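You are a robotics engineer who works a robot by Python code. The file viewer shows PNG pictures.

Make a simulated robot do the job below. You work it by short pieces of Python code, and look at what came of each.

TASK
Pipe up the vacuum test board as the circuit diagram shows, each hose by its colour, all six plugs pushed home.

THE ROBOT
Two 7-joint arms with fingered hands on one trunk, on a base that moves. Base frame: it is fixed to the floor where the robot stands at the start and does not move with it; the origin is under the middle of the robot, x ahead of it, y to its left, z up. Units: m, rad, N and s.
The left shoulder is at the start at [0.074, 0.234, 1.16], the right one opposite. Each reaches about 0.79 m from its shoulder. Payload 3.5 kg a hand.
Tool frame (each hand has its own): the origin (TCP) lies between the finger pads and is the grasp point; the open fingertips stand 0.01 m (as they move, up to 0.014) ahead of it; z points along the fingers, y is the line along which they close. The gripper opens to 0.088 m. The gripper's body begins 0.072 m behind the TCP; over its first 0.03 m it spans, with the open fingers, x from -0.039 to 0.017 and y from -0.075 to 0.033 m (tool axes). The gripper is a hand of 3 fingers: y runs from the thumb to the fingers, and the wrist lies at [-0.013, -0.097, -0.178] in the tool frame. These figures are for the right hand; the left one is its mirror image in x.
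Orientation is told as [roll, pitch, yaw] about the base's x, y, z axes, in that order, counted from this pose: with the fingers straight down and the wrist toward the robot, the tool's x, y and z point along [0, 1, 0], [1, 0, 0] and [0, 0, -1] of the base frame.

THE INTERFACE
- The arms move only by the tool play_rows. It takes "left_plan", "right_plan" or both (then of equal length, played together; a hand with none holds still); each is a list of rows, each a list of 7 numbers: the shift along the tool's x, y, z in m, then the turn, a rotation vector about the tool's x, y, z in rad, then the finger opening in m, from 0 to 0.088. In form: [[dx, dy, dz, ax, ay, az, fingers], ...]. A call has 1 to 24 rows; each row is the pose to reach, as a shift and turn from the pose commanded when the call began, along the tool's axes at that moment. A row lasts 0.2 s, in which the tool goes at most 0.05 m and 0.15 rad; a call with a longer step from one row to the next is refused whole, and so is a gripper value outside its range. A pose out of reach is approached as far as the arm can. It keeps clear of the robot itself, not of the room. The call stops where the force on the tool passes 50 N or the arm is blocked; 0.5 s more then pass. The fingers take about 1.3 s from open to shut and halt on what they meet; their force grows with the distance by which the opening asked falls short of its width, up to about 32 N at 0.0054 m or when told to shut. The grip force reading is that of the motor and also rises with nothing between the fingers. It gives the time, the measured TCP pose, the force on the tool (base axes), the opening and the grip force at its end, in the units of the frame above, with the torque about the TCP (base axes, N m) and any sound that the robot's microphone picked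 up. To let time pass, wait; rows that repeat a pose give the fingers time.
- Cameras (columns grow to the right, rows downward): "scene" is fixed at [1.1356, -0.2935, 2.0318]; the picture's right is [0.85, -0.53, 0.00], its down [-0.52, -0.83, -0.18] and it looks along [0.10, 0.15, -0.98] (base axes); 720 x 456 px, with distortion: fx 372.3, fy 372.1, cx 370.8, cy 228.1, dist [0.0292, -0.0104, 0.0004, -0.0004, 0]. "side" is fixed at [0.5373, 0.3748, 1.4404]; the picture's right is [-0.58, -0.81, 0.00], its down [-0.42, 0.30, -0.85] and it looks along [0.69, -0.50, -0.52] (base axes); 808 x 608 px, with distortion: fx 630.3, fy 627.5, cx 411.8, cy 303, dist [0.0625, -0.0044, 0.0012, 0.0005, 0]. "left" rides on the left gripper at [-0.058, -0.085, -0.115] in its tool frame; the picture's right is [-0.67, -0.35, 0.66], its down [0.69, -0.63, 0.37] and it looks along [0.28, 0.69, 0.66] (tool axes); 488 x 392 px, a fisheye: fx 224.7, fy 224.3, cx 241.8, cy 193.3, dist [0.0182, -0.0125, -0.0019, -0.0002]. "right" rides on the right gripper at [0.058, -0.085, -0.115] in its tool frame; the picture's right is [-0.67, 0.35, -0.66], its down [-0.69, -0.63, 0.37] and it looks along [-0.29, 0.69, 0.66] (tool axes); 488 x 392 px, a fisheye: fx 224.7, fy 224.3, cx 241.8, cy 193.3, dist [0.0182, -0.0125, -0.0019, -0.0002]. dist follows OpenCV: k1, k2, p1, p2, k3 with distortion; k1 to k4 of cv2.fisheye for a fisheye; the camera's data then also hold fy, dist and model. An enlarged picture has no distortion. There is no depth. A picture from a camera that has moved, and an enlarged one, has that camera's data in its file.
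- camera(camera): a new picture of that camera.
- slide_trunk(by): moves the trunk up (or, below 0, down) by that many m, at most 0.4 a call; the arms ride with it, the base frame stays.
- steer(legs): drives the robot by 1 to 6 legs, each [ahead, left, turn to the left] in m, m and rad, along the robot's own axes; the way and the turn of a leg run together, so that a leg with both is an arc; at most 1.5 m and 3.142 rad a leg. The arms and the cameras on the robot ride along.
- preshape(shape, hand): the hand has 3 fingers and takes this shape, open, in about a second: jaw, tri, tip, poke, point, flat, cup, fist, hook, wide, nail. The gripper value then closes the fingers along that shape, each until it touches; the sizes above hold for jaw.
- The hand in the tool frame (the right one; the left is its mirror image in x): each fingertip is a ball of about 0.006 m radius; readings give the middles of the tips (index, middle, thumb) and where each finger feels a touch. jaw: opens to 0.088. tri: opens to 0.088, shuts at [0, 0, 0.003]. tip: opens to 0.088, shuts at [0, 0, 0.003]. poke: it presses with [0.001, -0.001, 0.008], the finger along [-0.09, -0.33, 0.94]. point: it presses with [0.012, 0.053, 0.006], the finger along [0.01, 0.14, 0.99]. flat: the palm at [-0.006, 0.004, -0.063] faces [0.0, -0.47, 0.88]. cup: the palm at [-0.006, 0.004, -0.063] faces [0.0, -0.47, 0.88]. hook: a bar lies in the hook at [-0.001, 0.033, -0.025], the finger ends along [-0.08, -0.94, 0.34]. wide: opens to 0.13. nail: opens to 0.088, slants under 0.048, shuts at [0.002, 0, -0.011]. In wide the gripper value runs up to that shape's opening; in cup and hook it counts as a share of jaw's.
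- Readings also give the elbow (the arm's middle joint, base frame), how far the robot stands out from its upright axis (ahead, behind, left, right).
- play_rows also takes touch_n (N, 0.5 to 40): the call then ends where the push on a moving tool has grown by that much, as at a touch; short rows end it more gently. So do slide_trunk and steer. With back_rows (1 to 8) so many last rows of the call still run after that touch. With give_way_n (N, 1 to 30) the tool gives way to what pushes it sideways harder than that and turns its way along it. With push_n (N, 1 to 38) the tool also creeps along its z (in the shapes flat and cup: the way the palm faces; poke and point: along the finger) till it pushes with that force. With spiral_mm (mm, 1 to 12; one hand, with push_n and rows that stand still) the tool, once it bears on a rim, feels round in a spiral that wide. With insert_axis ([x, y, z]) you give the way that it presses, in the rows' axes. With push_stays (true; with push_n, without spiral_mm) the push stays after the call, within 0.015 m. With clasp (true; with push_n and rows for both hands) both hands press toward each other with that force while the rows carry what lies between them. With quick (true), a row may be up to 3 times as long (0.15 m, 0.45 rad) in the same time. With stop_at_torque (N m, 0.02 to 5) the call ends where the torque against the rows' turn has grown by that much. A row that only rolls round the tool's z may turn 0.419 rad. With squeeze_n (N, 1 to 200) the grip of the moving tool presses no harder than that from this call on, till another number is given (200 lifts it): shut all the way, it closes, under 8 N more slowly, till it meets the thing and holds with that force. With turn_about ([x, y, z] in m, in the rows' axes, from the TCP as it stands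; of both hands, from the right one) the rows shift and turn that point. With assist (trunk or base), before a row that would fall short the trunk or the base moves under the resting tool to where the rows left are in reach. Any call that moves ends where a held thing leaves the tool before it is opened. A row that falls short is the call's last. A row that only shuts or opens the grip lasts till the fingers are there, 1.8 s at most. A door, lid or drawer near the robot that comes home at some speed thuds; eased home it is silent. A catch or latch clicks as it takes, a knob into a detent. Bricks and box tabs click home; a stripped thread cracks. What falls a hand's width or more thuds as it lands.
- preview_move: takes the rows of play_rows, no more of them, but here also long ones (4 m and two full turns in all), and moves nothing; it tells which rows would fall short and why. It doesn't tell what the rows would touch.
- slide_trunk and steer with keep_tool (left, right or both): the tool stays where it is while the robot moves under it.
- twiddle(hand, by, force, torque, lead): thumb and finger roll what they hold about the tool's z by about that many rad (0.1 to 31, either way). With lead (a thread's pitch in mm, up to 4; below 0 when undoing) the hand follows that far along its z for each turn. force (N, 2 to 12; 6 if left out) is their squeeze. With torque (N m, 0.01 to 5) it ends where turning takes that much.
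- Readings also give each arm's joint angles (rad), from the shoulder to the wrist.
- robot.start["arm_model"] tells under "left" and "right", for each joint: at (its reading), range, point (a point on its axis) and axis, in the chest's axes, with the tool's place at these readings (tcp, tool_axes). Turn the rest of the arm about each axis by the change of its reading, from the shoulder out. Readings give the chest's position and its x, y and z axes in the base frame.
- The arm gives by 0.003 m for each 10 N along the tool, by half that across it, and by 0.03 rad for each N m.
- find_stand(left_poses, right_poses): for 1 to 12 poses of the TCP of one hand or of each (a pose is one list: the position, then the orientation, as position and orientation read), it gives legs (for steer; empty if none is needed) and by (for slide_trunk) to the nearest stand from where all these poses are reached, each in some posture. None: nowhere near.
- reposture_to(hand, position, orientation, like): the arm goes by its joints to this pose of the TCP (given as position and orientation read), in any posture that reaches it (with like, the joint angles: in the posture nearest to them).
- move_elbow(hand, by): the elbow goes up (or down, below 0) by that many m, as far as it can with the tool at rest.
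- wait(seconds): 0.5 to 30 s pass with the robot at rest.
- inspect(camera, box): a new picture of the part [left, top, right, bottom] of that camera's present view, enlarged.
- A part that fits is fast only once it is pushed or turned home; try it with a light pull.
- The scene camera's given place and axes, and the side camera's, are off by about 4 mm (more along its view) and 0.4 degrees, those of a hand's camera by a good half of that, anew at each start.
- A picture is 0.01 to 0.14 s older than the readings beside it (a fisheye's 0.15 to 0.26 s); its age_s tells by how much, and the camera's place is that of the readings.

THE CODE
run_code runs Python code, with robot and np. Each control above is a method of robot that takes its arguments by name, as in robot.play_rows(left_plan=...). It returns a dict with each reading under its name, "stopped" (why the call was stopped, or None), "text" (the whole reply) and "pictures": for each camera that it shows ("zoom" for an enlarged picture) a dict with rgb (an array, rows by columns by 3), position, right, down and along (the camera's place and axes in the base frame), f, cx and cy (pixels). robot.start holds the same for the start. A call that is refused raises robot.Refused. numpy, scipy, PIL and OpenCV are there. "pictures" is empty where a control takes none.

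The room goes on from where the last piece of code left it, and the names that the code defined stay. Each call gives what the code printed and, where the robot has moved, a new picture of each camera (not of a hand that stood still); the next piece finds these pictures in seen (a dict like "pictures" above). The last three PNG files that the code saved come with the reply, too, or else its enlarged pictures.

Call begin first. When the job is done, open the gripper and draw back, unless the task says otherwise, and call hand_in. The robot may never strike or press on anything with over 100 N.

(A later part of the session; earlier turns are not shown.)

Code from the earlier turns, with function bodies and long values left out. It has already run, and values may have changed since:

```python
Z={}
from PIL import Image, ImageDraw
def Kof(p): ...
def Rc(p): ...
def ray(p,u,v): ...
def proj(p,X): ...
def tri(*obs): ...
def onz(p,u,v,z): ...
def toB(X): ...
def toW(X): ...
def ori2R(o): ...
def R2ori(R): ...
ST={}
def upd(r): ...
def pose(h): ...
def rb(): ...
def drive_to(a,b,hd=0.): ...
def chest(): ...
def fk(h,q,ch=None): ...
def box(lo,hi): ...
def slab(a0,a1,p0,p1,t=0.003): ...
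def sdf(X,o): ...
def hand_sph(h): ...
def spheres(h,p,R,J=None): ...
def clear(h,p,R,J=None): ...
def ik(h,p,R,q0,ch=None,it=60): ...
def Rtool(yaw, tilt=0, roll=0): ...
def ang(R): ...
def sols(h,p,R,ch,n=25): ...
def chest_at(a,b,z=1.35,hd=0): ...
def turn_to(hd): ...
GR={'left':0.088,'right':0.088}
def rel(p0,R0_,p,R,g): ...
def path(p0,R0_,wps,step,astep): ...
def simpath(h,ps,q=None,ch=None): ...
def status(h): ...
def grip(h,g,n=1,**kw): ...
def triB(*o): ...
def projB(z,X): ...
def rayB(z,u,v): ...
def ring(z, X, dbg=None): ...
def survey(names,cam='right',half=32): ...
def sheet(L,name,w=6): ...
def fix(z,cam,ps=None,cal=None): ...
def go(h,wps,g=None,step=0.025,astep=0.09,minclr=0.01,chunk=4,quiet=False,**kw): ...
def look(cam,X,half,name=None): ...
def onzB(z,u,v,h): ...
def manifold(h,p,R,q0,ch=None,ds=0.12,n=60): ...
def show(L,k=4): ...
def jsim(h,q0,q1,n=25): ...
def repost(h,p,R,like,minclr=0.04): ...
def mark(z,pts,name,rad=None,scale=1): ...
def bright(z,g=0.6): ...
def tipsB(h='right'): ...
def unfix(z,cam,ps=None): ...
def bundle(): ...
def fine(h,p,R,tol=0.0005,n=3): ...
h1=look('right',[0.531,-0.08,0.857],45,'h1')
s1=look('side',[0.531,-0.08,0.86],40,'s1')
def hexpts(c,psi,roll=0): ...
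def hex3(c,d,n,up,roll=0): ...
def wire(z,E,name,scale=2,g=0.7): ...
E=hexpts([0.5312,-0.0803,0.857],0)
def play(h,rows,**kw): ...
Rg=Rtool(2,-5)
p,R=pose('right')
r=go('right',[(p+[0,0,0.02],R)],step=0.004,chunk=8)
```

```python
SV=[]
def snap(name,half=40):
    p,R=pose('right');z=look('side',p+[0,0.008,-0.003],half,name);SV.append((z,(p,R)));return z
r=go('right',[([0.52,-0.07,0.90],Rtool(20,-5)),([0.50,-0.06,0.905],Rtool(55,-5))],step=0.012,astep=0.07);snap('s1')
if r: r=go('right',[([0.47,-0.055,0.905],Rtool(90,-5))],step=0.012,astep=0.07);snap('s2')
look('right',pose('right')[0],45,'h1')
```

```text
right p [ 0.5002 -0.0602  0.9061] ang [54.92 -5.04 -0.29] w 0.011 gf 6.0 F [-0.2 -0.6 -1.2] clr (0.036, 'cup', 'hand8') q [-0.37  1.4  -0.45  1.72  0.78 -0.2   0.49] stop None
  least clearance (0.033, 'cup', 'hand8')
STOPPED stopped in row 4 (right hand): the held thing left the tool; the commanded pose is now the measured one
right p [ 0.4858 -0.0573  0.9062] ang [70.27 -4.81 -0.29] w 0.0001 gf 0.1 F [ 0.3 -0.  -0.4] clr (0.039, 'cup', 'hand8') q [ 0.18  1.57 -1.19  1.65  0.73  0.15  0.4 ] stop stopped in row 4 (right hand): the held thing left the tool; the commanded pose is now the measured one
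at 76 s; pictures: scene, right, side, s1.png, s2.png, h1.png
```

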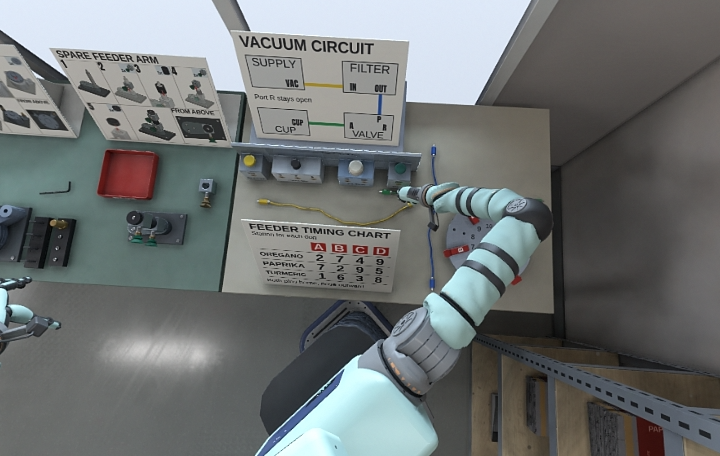

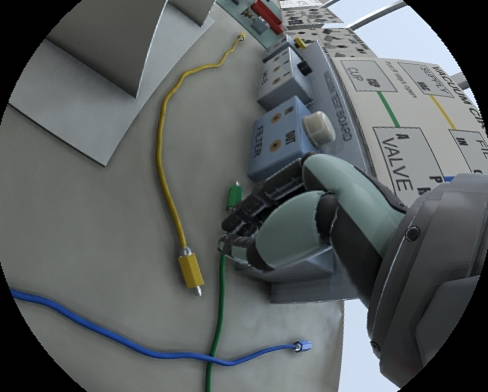

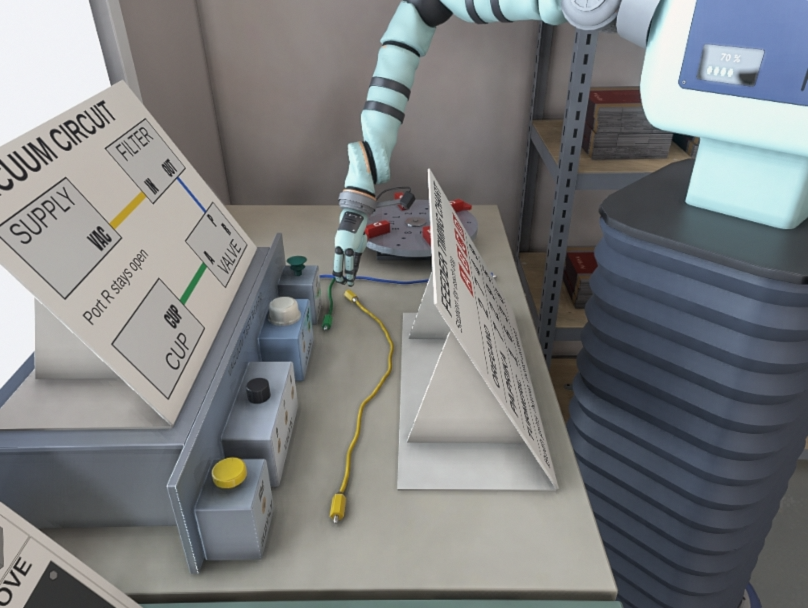

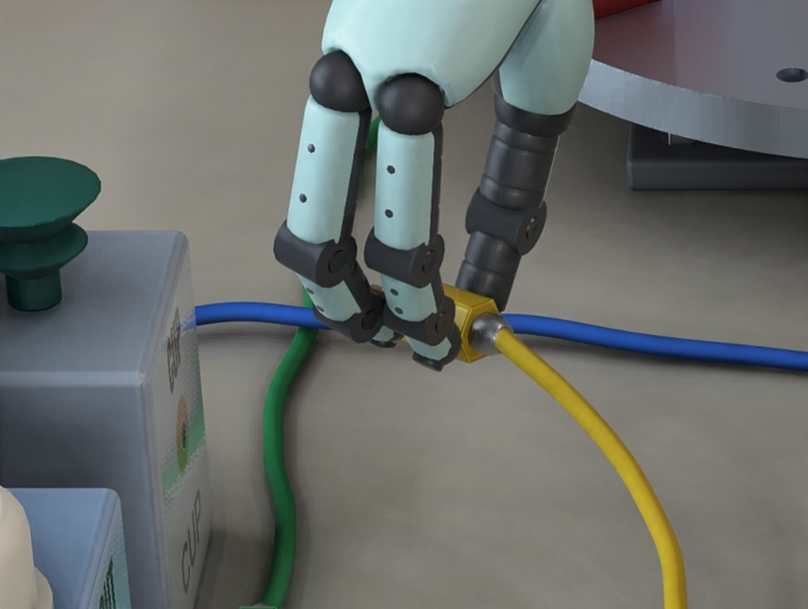

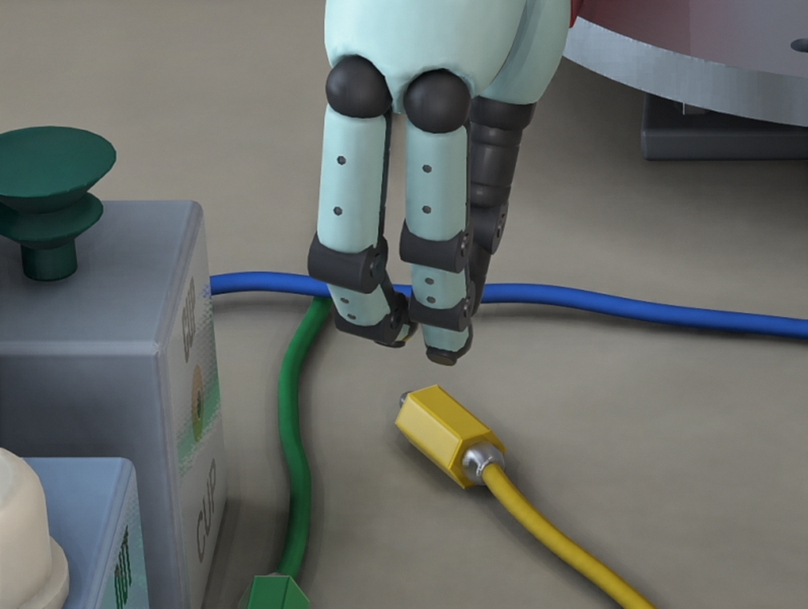

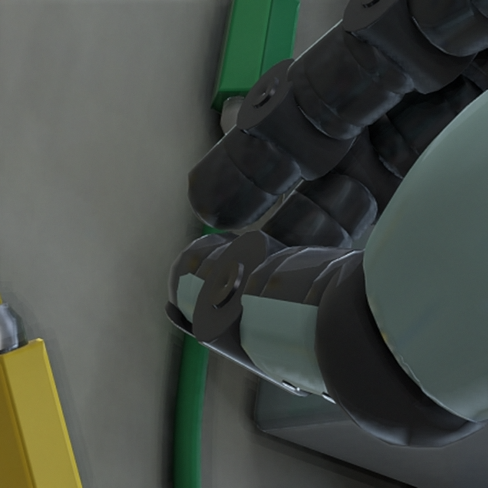

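```python
GR['right']=0.02
r=go('right',[([0.51,-0.06,0.905],Rtool(35,0))],g=0.03)
r=upd(robot.preshape(shape='nail',hand='right'));print(r['right_fingertips'],r['right_gripper_width'])
for g in (0.045,0.035,0.025,0.015):
    play('right',[[0,0,0,0,0,0,g]]*2)
look('right',pose('right')[0]+[0,0,-0.02],70,'h1');look('side',pose('right')[0]+[0,0,-0.01],50,'s1')
```

```text
right p [ 0.5115 -0.0602  0.9049] ang [34.8  -0.06 -0.11] w 0.0287 gf 0.0 F [ 0.2  0.3 -0.5] clr (0.029, 'cup', 'hand8') q [-0.52  1.16 -0.15  1.75  0.78 -0.49  0.72] stop None
  least clearance (0.029, 'cup', 'hand8')
[[0.0008, 0.0471, 0.0032], [-0.0073, -0.003, -0.0363], [0.0001, -0.05, 0.0019]] 0.0844
right p [ 0.5112 -0.0599  0.9048] ang [35.03 -0.23 -0.23] w 0.045 gf 0.1 F [-0.3  0.4 -0.1] clr (0.029, 'cup', 'hand8') q [-0.52  1.16 -0.15  1.75  0.77 -0.49  0.72] stop None
   tips [[-0.0002, 0.028, -0.012], [-0.008, -0.0028, -0.0401], [-0.0002, -0.0291, -0.0109]] touch None []
right p [ 0.5112 -0.0599  0.9048] ang [35.03 -0.23 -0.23] w 0.0346 gf 0.0 F [ 0.8  0.4 -0.4] clr (0.029, 'cup', 'hand8') q [-0.52  1.16 -0.15  1.75  0.77 -0.49  0.72] stop None
   tips [[0.0007, 0.0228, -0.0101], [-0.008, -0.0028, -0.0401], [0.0016, -0.0238, -0.0116]] touch None []
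right p [ 0.5111 -0.0598  0.9048] ang [35.03 -0.23 -0.23] w 0.0255 gf 0.1 F [-0.7  0.8 -0.2] clr (0.029, 'cup', 'hand8') q [-0.52  1.16 -0.15  1.75  0.77 -0.49  0.72] stop None
   tips [[0.0006, 0.0197, -0.0104], [-0.0073, -0.0036, -0.0403], [0.0025, -0.0186, -0.0121]] touch None []
right p [ 0.5112 -0.0599  0.9048] ang [35.03 -0.23 -0.23] w 0.0157 gf 0.1 F [-0.4 -0.2 -0.2] clr (0.029, 'cup', 'hand8') q [-0.52  1.16 -0.15  1.75  0.77 -0.49  0.72] stop None
   tips [[0.0025, 0.0126, -0.0108], [-0.0073, -0.0036, -0.0403], [0.0022, -0.0154, -0.012]] touch None []
at 85 s; pictures: scene, right, side, h1.png, s1.png
```

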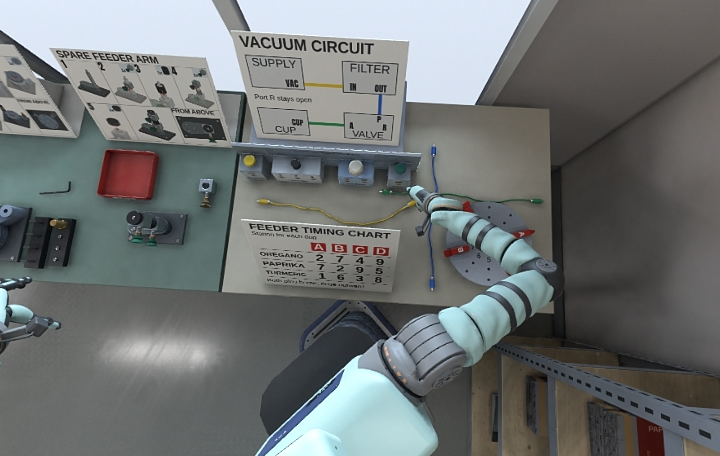

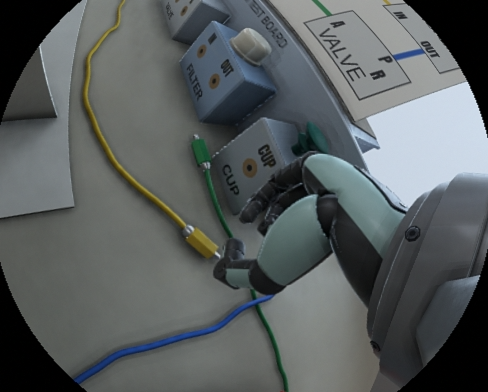

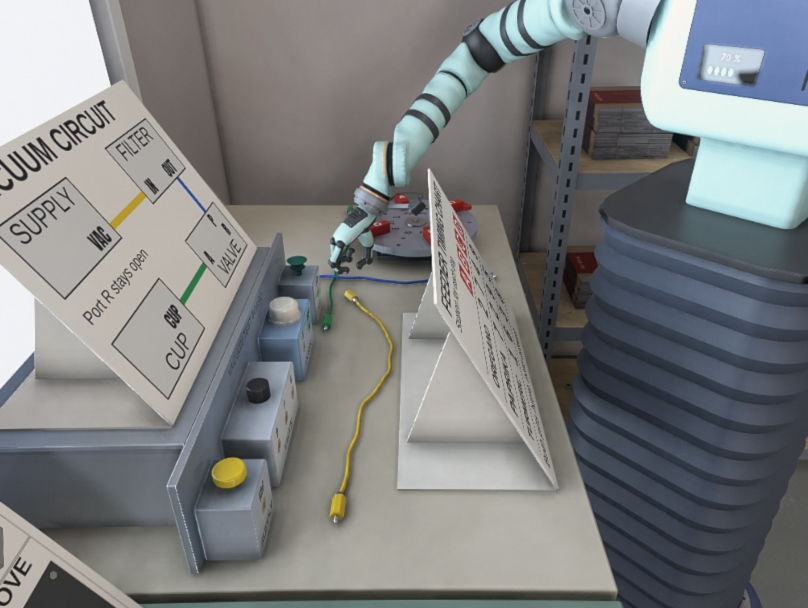

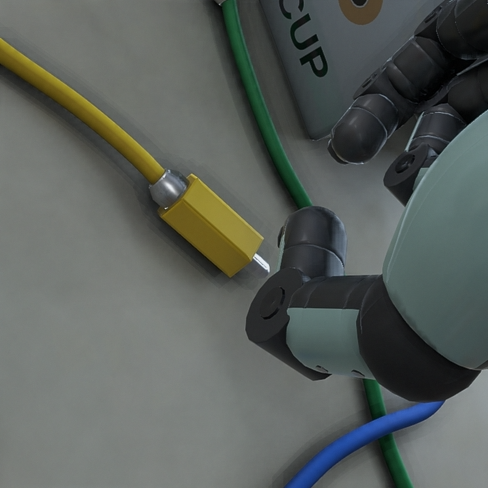

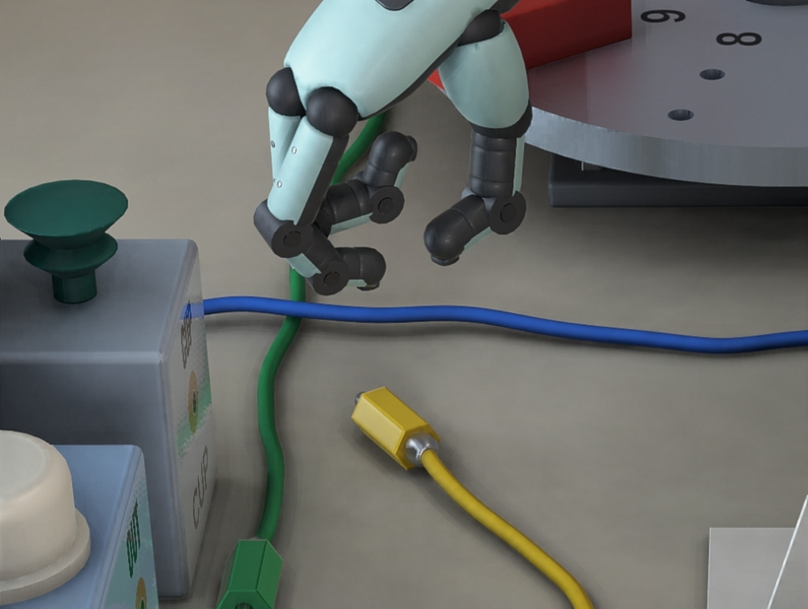

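```python
def plug2(z,cb,tip,zz=0.857):
    a=onzB(z,*cb,zz);b=onzB(z,*tip,zz);d=(b-a)/np.linalg.norm(b-a);c=(a+b)/2-0.0014*d
    print('len',np.linalg.norm(b-a),'c',c,'psi',np.degrees(np.arctan2(d[1],d[0])));return c,np.degrees(np.arctan2(d[1],d[0]))
c,psi=plug2(Z['h1'],(157,178),(268,269))
print(plug2(Z['s1'],(429,456),(358,397)))
E=hexpts(c,psi);wire(Z['h1'],E,'m1');wire(Z['s1'],E,'m2',1)
```

```text
len 0.0423320042521653 c [ 0.5068 -0.0547  0.857 ] psi 36.71479738654415
len 0.04220323417506675 c [ 0.5066 -0.0556  0.857 ] psi 34.715709047814215
(array([ 0.5066, -0.0556,  0.857 ]), np.float64(34.715709047814215))
at 85 s; pictures: m1.png, m2.png
```

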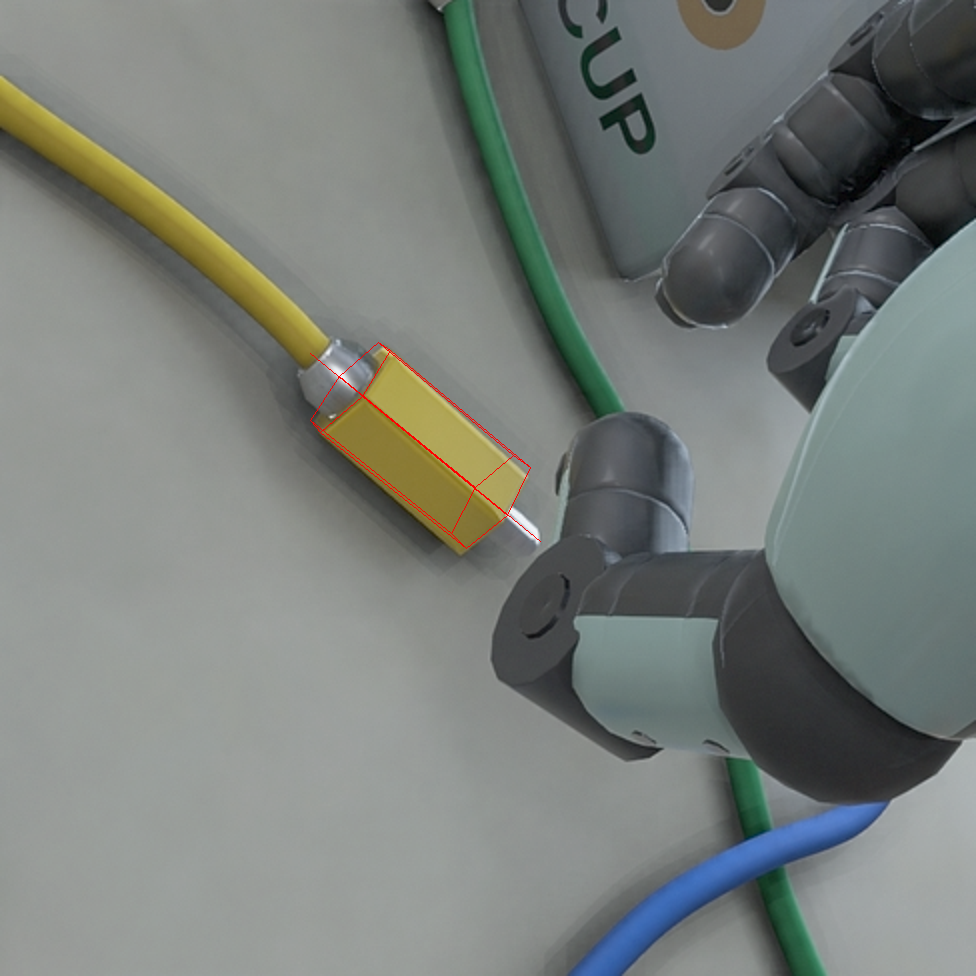

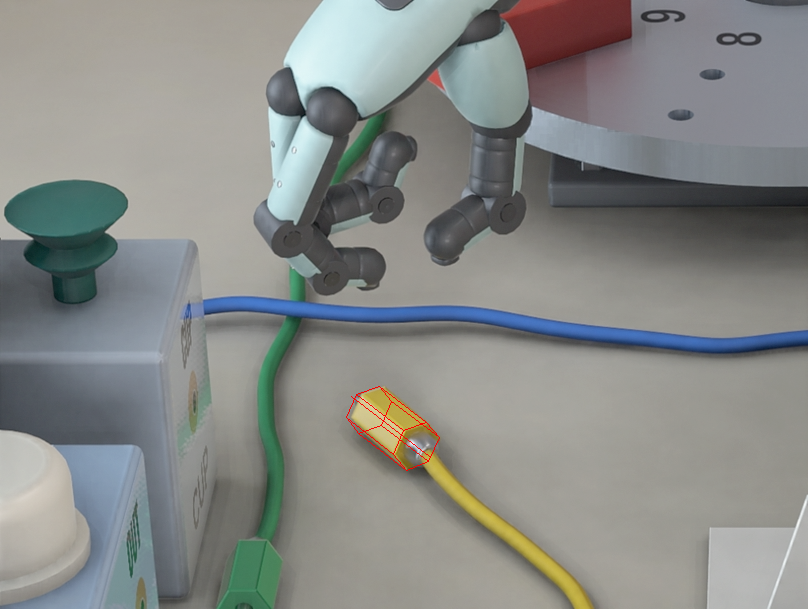

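```python
c=np.array([0.5067,-0.055,0.857]);Rg=Rtool(36,0)
def tcp_for(c,R,off): return np.array(c)-R@np.array(off)
pg=tcp_for(c,Rg,[0.0015,0,-0.011]);print(pg)
r=go('right',[([pg[0],pg[1],0.862],Rg)],g=0.024,step=0.008,chunk=8,minclr=-0.002)
look('right',c,60,'h1');look('side',c,45,'s1')
```

```text
[ 0.5079 -0.0541  0.846 ]
right p [ 0.5058 -0.0527  0.8602] ang [36.12  0.29 -0.29] w 0.0236 gf 0.1 F [ 0.4 -0.8 -0.9] clr (0.01, 'cup', 'hand8') q [-0.38  1.1  -0.28  1.58  0.76 -0.39  0.62] stop None
  least clearance (0.01, 'cup', 'hand8')
at 87 s; pictures: scene, right, side, h1.png, s1.png
```

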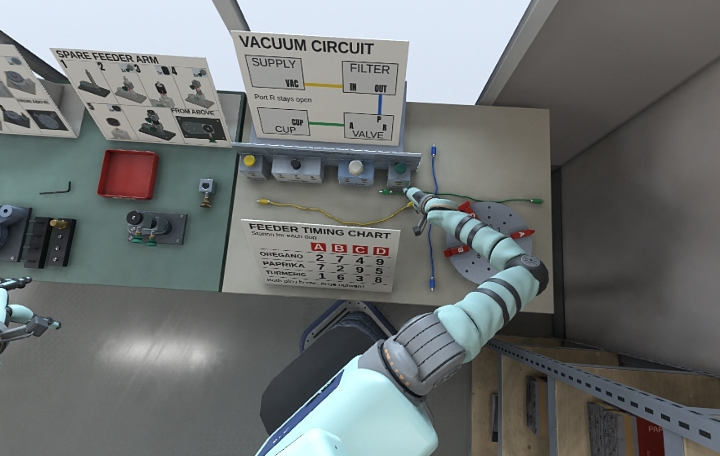

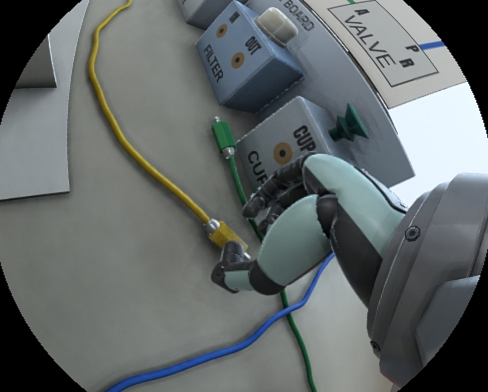

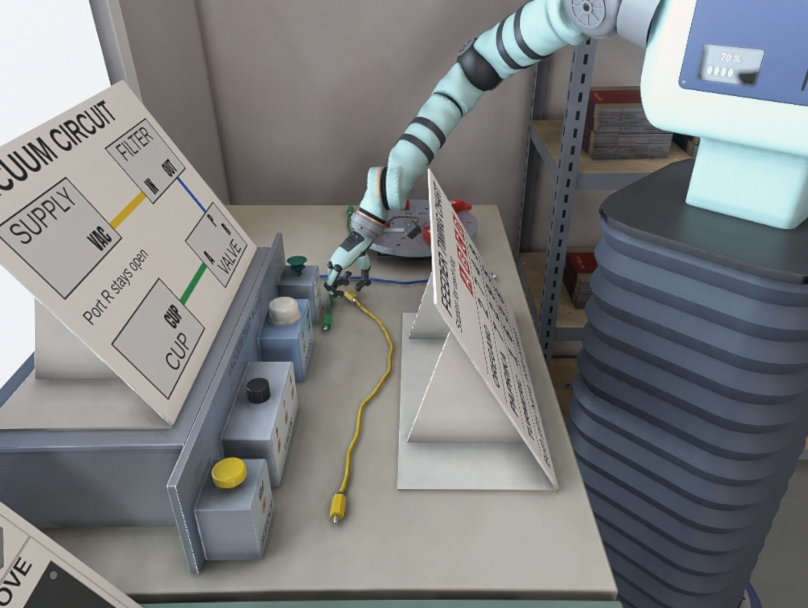

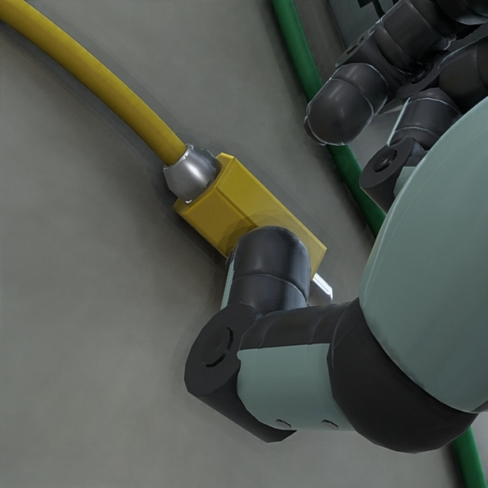

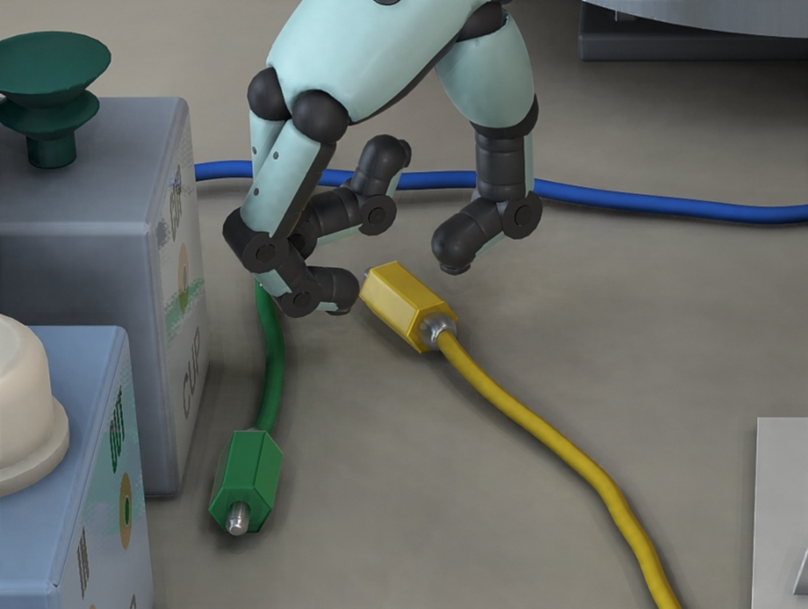

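```python
fine('right',np.array([pg[0],pg[1]-0.001,0.854]),Rg,tol=0.001,n=2)
go('right',[([pg[0],pg[1]-0.001,0.842],Rg)],step=0.002,chunk=12,touch_n=2.5,minclr=-0.005)
r=play('right',[[0,0,0,0,0,0,0.024]]*3,push_n=3)
r=play('right',[[0,0,0,0,0,0,0.0]]*4,push_n=3,squeeze_n=6)
look('side',c,45,'s0')
p,R=pose('right')
r=go('right',[(p+[0,0,0.015],R)],step=0.004,chunk=8,minclr=-0.005);print(ST['right_fingertips'],r and r.get('right_touch'))
look('right',tipsB()[[0,2]].mean(0),45,'h1');look('side',tipsB()[[0,2]].mean(0),40,'s1')
```

```text
right p [ 0.5082 -0.0548  0.8564] ang [35.61 -0.11  0.11] w 0.0236 gf 0.0 F [-1.1 -0.   0. ] clr (0.013, 'cup', 'hand8') q [-0.38  1.08 -0.28  1.57  0.75 -0.4   0.62] stop None
STOPPED stopped in row 7 (right hand): the force on the tool changed by as much as was asked; the commanded pose now lies on the row's line, as far along as the tool got
right p [ 0.5076 -0.0541  0.8463] ang [36.07 -0.06  0.11] w 0.0237 gf 0.1 F [-0.1 -0.1  0.6] clr (0.012, 'cup', 'hand8') q [-0.36  1.08 -0.32  1.54  0.76 -0.37  0.6 ] stop stopped in row 7 (right hand): the force on the tool changed by as much as was asked; the commanded pose now lies on the row's line, as far along as the tool got
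right p [ 0.508  -0.0536  0.8467] ang [36.07 -0.06  0.11] w 0.0238 gf 0.1 F [0.6 0.7 3.5] clr (0.011, 'cup', 'hand8') q [-0.36  1.07 -0.32  1.53  0.75 -0.36  0.59] stop None
   tips [[0.0011, 0.0177, -0.0109], [-0.0072, -0.0034, -0.0384], [0.0027, -0.0176, -0.0124]] touch [[0.0047, 0.0159, -0.0046], None, None] []
right p [ 0.5084 -0.0541  0.8447] ang [36.07 -0.06  0.11] w 0.012 gf 5.6 F [-0.4 -0.1  1.9] clr (0.012, 'cup', 'hand8') q [-0.35  1.07 -0.32  1.53  0.75 -0.36  0.59] stop None
   tips [[0.0028, 0.0109, -0.0115], [-0.0072, -0.0034, -0.0477], [0.0019, -0.0137, -0.012]] touch [[0.0023, 0.0089, -0.0105], None, [0.0015, -0.009, -0.0111]] []
right p [ 0.5096 -0.0553  0.8575] ang [36.07 -0.06  0.23] w 0.0114 gf 6.0 F [ 0.8 -1.1 -0.5] clr (0.013, 'cup', 'hand8') q [-0.39  1.1  -0.28  1.58  0.76 -0.39  0.62] stop None
  least clearance (0.013, 'cup', 'hand8')
[[0.0028, 0.0109, -0.0115], [-0.0066, -0.0016, -0.0488], [0.0019, -0.0137, -0.012]] [[0.0032, 0.0076, -0.0113], None, [0.0024, -0.0075, -0.0122]]
at 93 s; pictures: scene, right, side, s0.png, h1.png, s1.png
```

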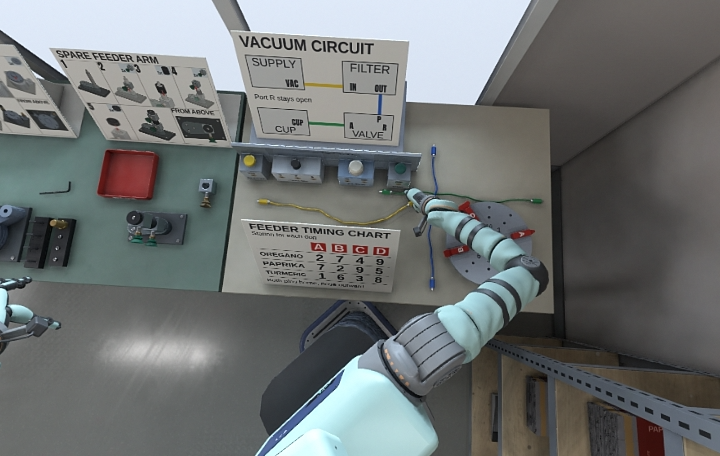

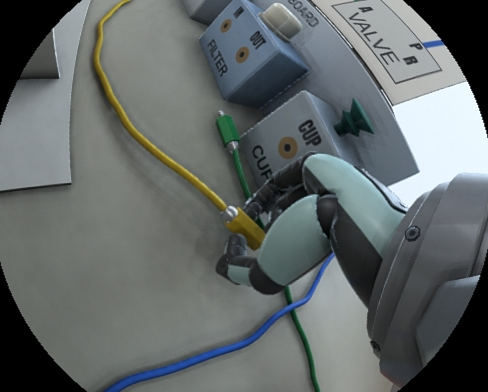

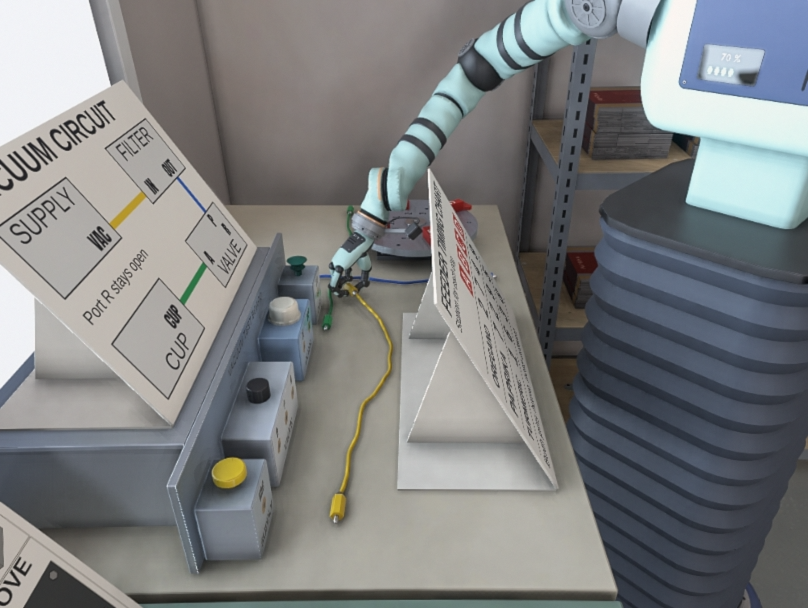

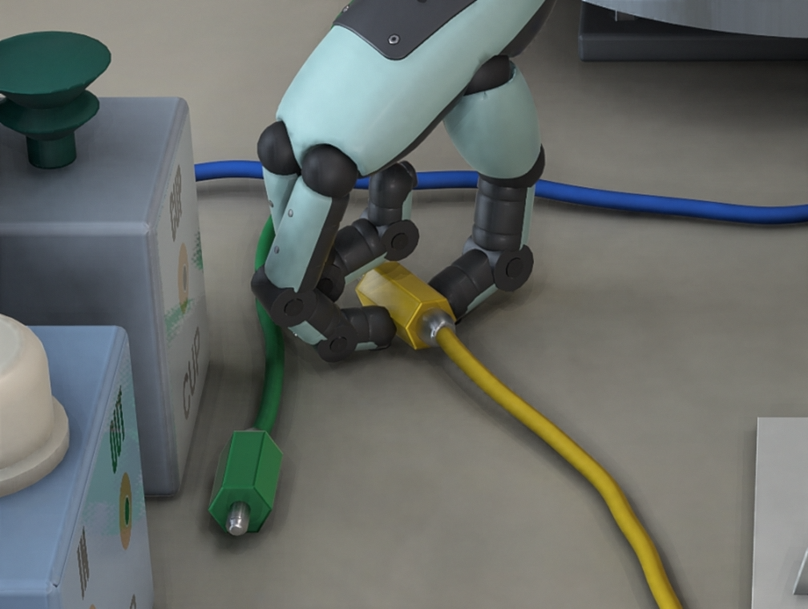

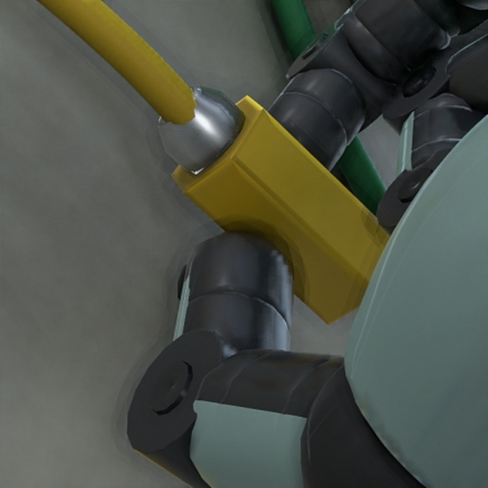

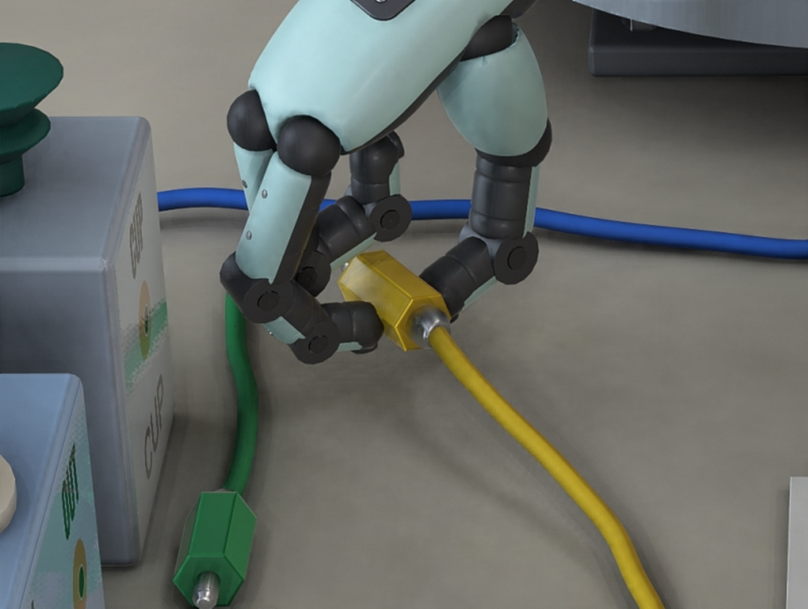

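```python
r=play('right',[[0,0,0,0,0,0,0.0]]*5,squeeze_n=12)
look('side',tipsB()[[0,2]].mean(0),40,'s0')
r=go('right',[([0.49,-0.058,0.865],Rtool(90,0))],step=0.008,astep=0.07,chunk=7,minclr=0.0);print(ST['right_fingertips'],r and r.get('right_touch'))
look('right',tipsB()[[0,2]].mean(0),45,'h1');look('side',tipsB()[[0,2]].mean(0),40,'s1')
```

```text
right p [ 0.5093 -0.055   0.8574] ang [36.07 -0.06  0.23] w 0.0094 gf 12.4 F [ 0.1  0.8 -0.4] clr (0.013, 'cup', 'hand8') q [-0.39  1.1  -0.29  1.58  0.76 -0.39  0.62] stop None
   tips [[0.0044, 0.0092, -0.0111], [-0.0066, -0.0016, -0.0488], [0.0019, -0.0122, -0.0128]] touch [[0.0043, 0.0057, -0.0118], None, [0.002, -0.0077, -0.0122]] []
right p [ 0.4916 -0.0593  0.8653] ang [90.15  0.4   0.17] w 0.0088 gf 12.3 F [ 0.6  0.2 -0.3] clr (0.028, 'cup', 'hand5') q [ 0.57  1.41 -1.74  1.29  0.17  0.64  0.58] stop None
  least clearance (0.02, 'cup', 'hand8')
[[0.0044, 0.0092, -0.0111], [-0.0066, -0.0016, -0.0488], [0.0026, -0.0117, -0.0122]] [[0.0043, 0.0074, -0.0128], None, [0.0032, -0.0084, -0.0132]]
at 98 s; pictures: scene, right, side, s0.png, h1.png, s1.png
```

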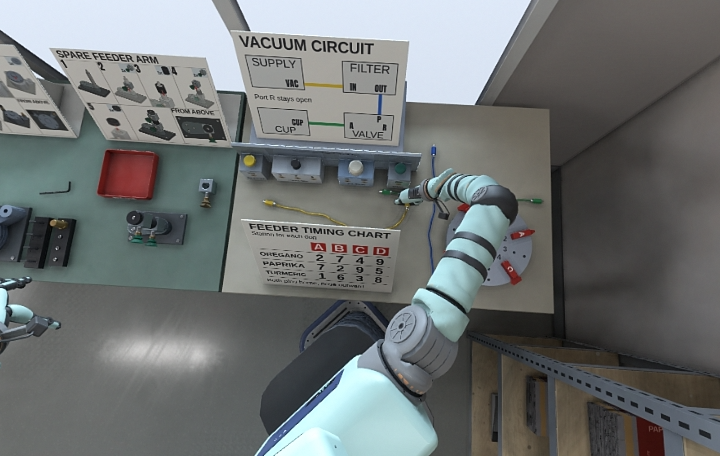

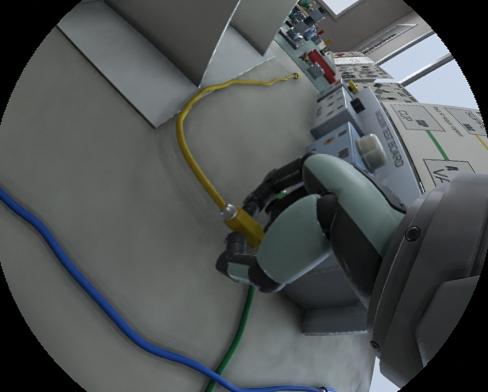

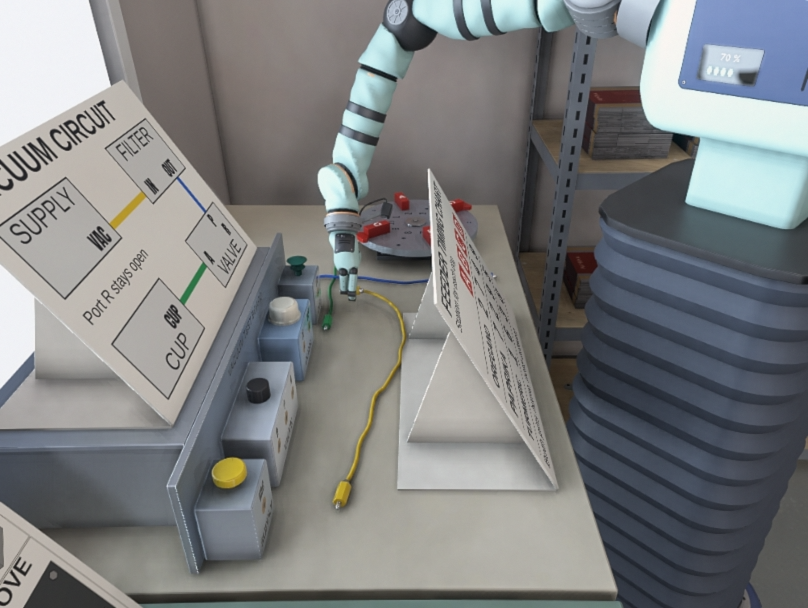

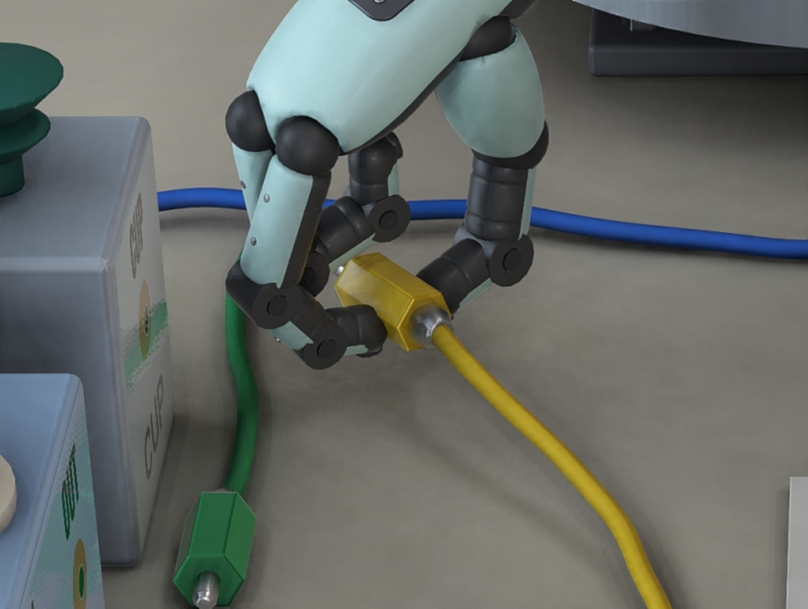

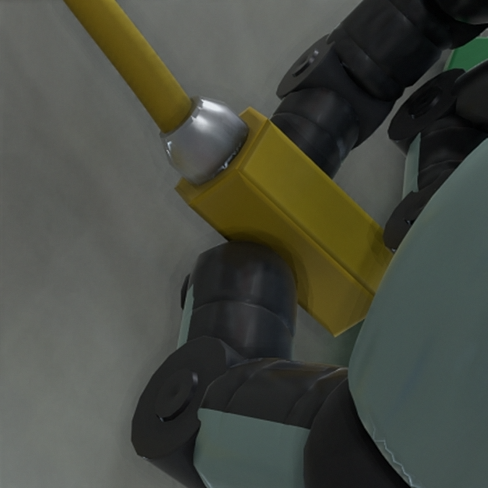

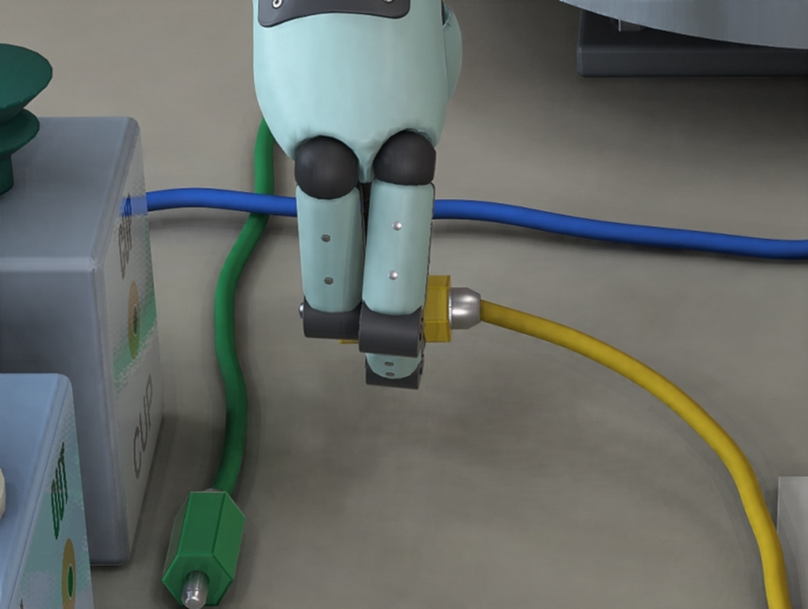

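```python
def setdown(h='right'):
    p,R=pose(h)
    if p[2]>0.853: go(h,[([p[0],p[1],0.851],R)],step=0.006,chunk=12,minclr=-0.005,quiet=True)
    go(h,[([p[0],p[1],0.841],R)],step=0.0015,chunk=12,touch_n=2,minclr=-0.005)
r=go('right',[([0.485,-0.058,0.862],Rtool(75,0))],step=0.008,astep=0.07,chunk=7,minclr=0.0)
setdown()
play('right',[[0,0,-0.001,0,0,0,0.024]]*2)
look('right',tipsB()[[0,2]].mean(0),50,'h1');look('side',tipsB()[[0,2]].mean(0),40,'s1')
```

```text
right p [ 0.4827 -0.0569  0.8611] ang [75.2   0.   -0.06] w 0.0033 gf 12.1 F [-0.  -0.6 -0.4] clr (0.027, 'cup', 'hand8') q [ 0.44  1.44 -1.56  1.4   0.47  0.4   0.57] stop None
  least clearance (0.027, 'cup', 'hand8')
STOPPED stopped in row 6 (right hand): the force on the tool changed by as much as was asked; the commanded pose now lies on the row's line, as far along as the tool got
right p [ 0.4818 -0.057   0.8445] ang [74.74 -0.34 -0.17] w 0.0002 gf 11.8 F [-0.4 -0.2  0.6] clr (0.027, 'cup', 'hand8') q [ 0.41  1.38 -1.54  1.34  0.47  0.41  0.56] stop stopped in row 6 (right hand): the force on the tool changed by as much as was asked; the commanded pose now lies on the row's line, as far along as the tool got
right p [ 0.4842 -0.0562  0.8465] ang [74.74 -0.4  -0.23] w 0.0235 gf 0.0 F [ 0.5  0.3 -0.7] clr (0.026, 'cup', 'hand8') q [ 0.41  1.38 -1.54  1.34  0.48  0.41  0.55] stop None
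   tips [[0.0021, 0.0182, -0.0093], [-0.0072, -0.0035, -0.0395], [0.0015, -0.019, -0.011]] touch None []
at 103 s; pictures: scene, right, side, h1.png, s1.png
```

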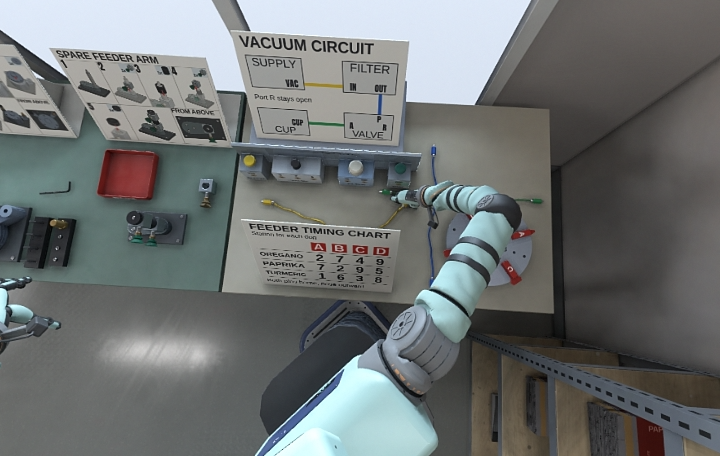

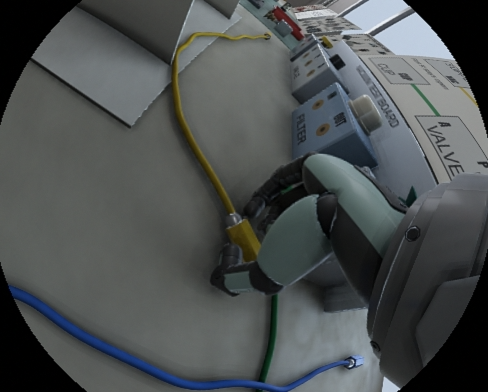

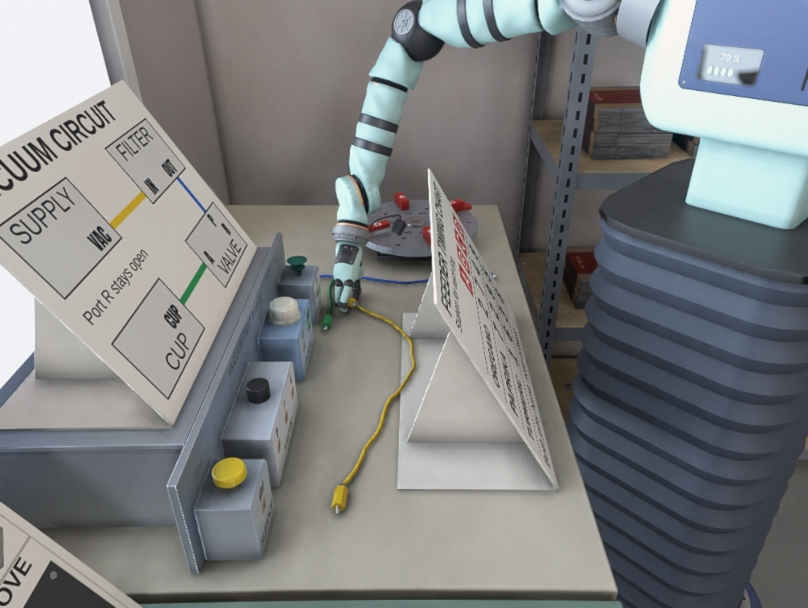

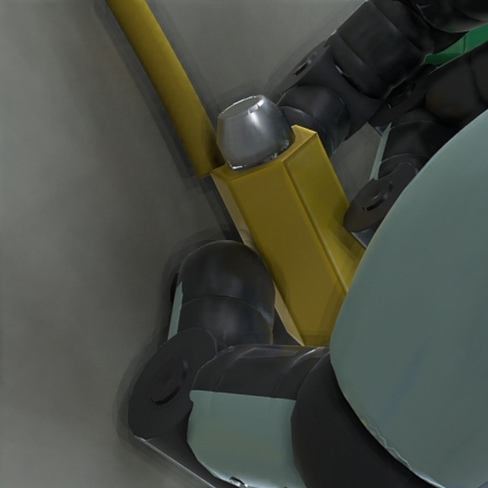

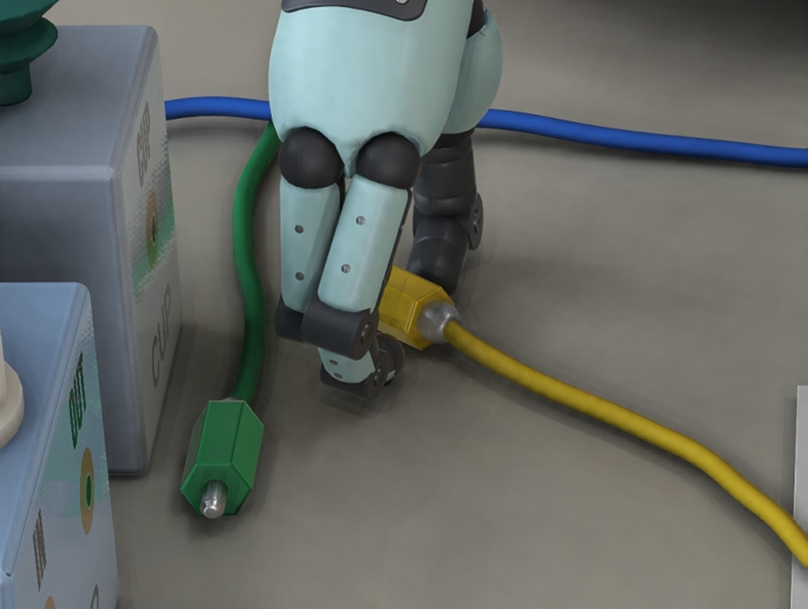

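```python
p,R=pose('right')
r=go('right',[([0.49,-0.062,0.89],Rtool(65,0))],step=0.01,chunk=8,minclr=0.0)
r=upd(robot.preshape(shape='jaw',hand='right'))
play('right',[[0,0,0,0,0,0,0.04]]*3)
look('right',[0.483,-0.056,0.857],50,'h1');look('side',[0.483,-0.056,0.857],40,'s1')
```

```text
right p [ 0.4876 -0.0637  0.889 ] ang [65.17  0.34  0.06] w 0.0239 gf 0.0 F [-0.8 -0.4  0.6] clr (0.031, 'cup', 'hand8') q [ 0.25  1.54 -1.31  1.59  0.72  0.21  0.5 ] stop None
  least clearance (0.031, 'cup', 'hand8')
right p [ 0.4875 -0.0635  0.8887] ang [65.17  0.34  0.06] w 0.0403 gf 0.1 F [-0.4  0.6  0. ] clr (0.031, 'cup', 'hand8') q [ 0.25  1.54 -1.31  1.58  0.72  0.21  0.5 ] stop None
   tips [[0.005, 0.0262, 0.003], [-0.0092, 0.0257, 0.0038], [-0.0007, -0.0265, 0.002]] touch None []
at 107 s; pictures: scene, right, side, h1.png, s1.png
```

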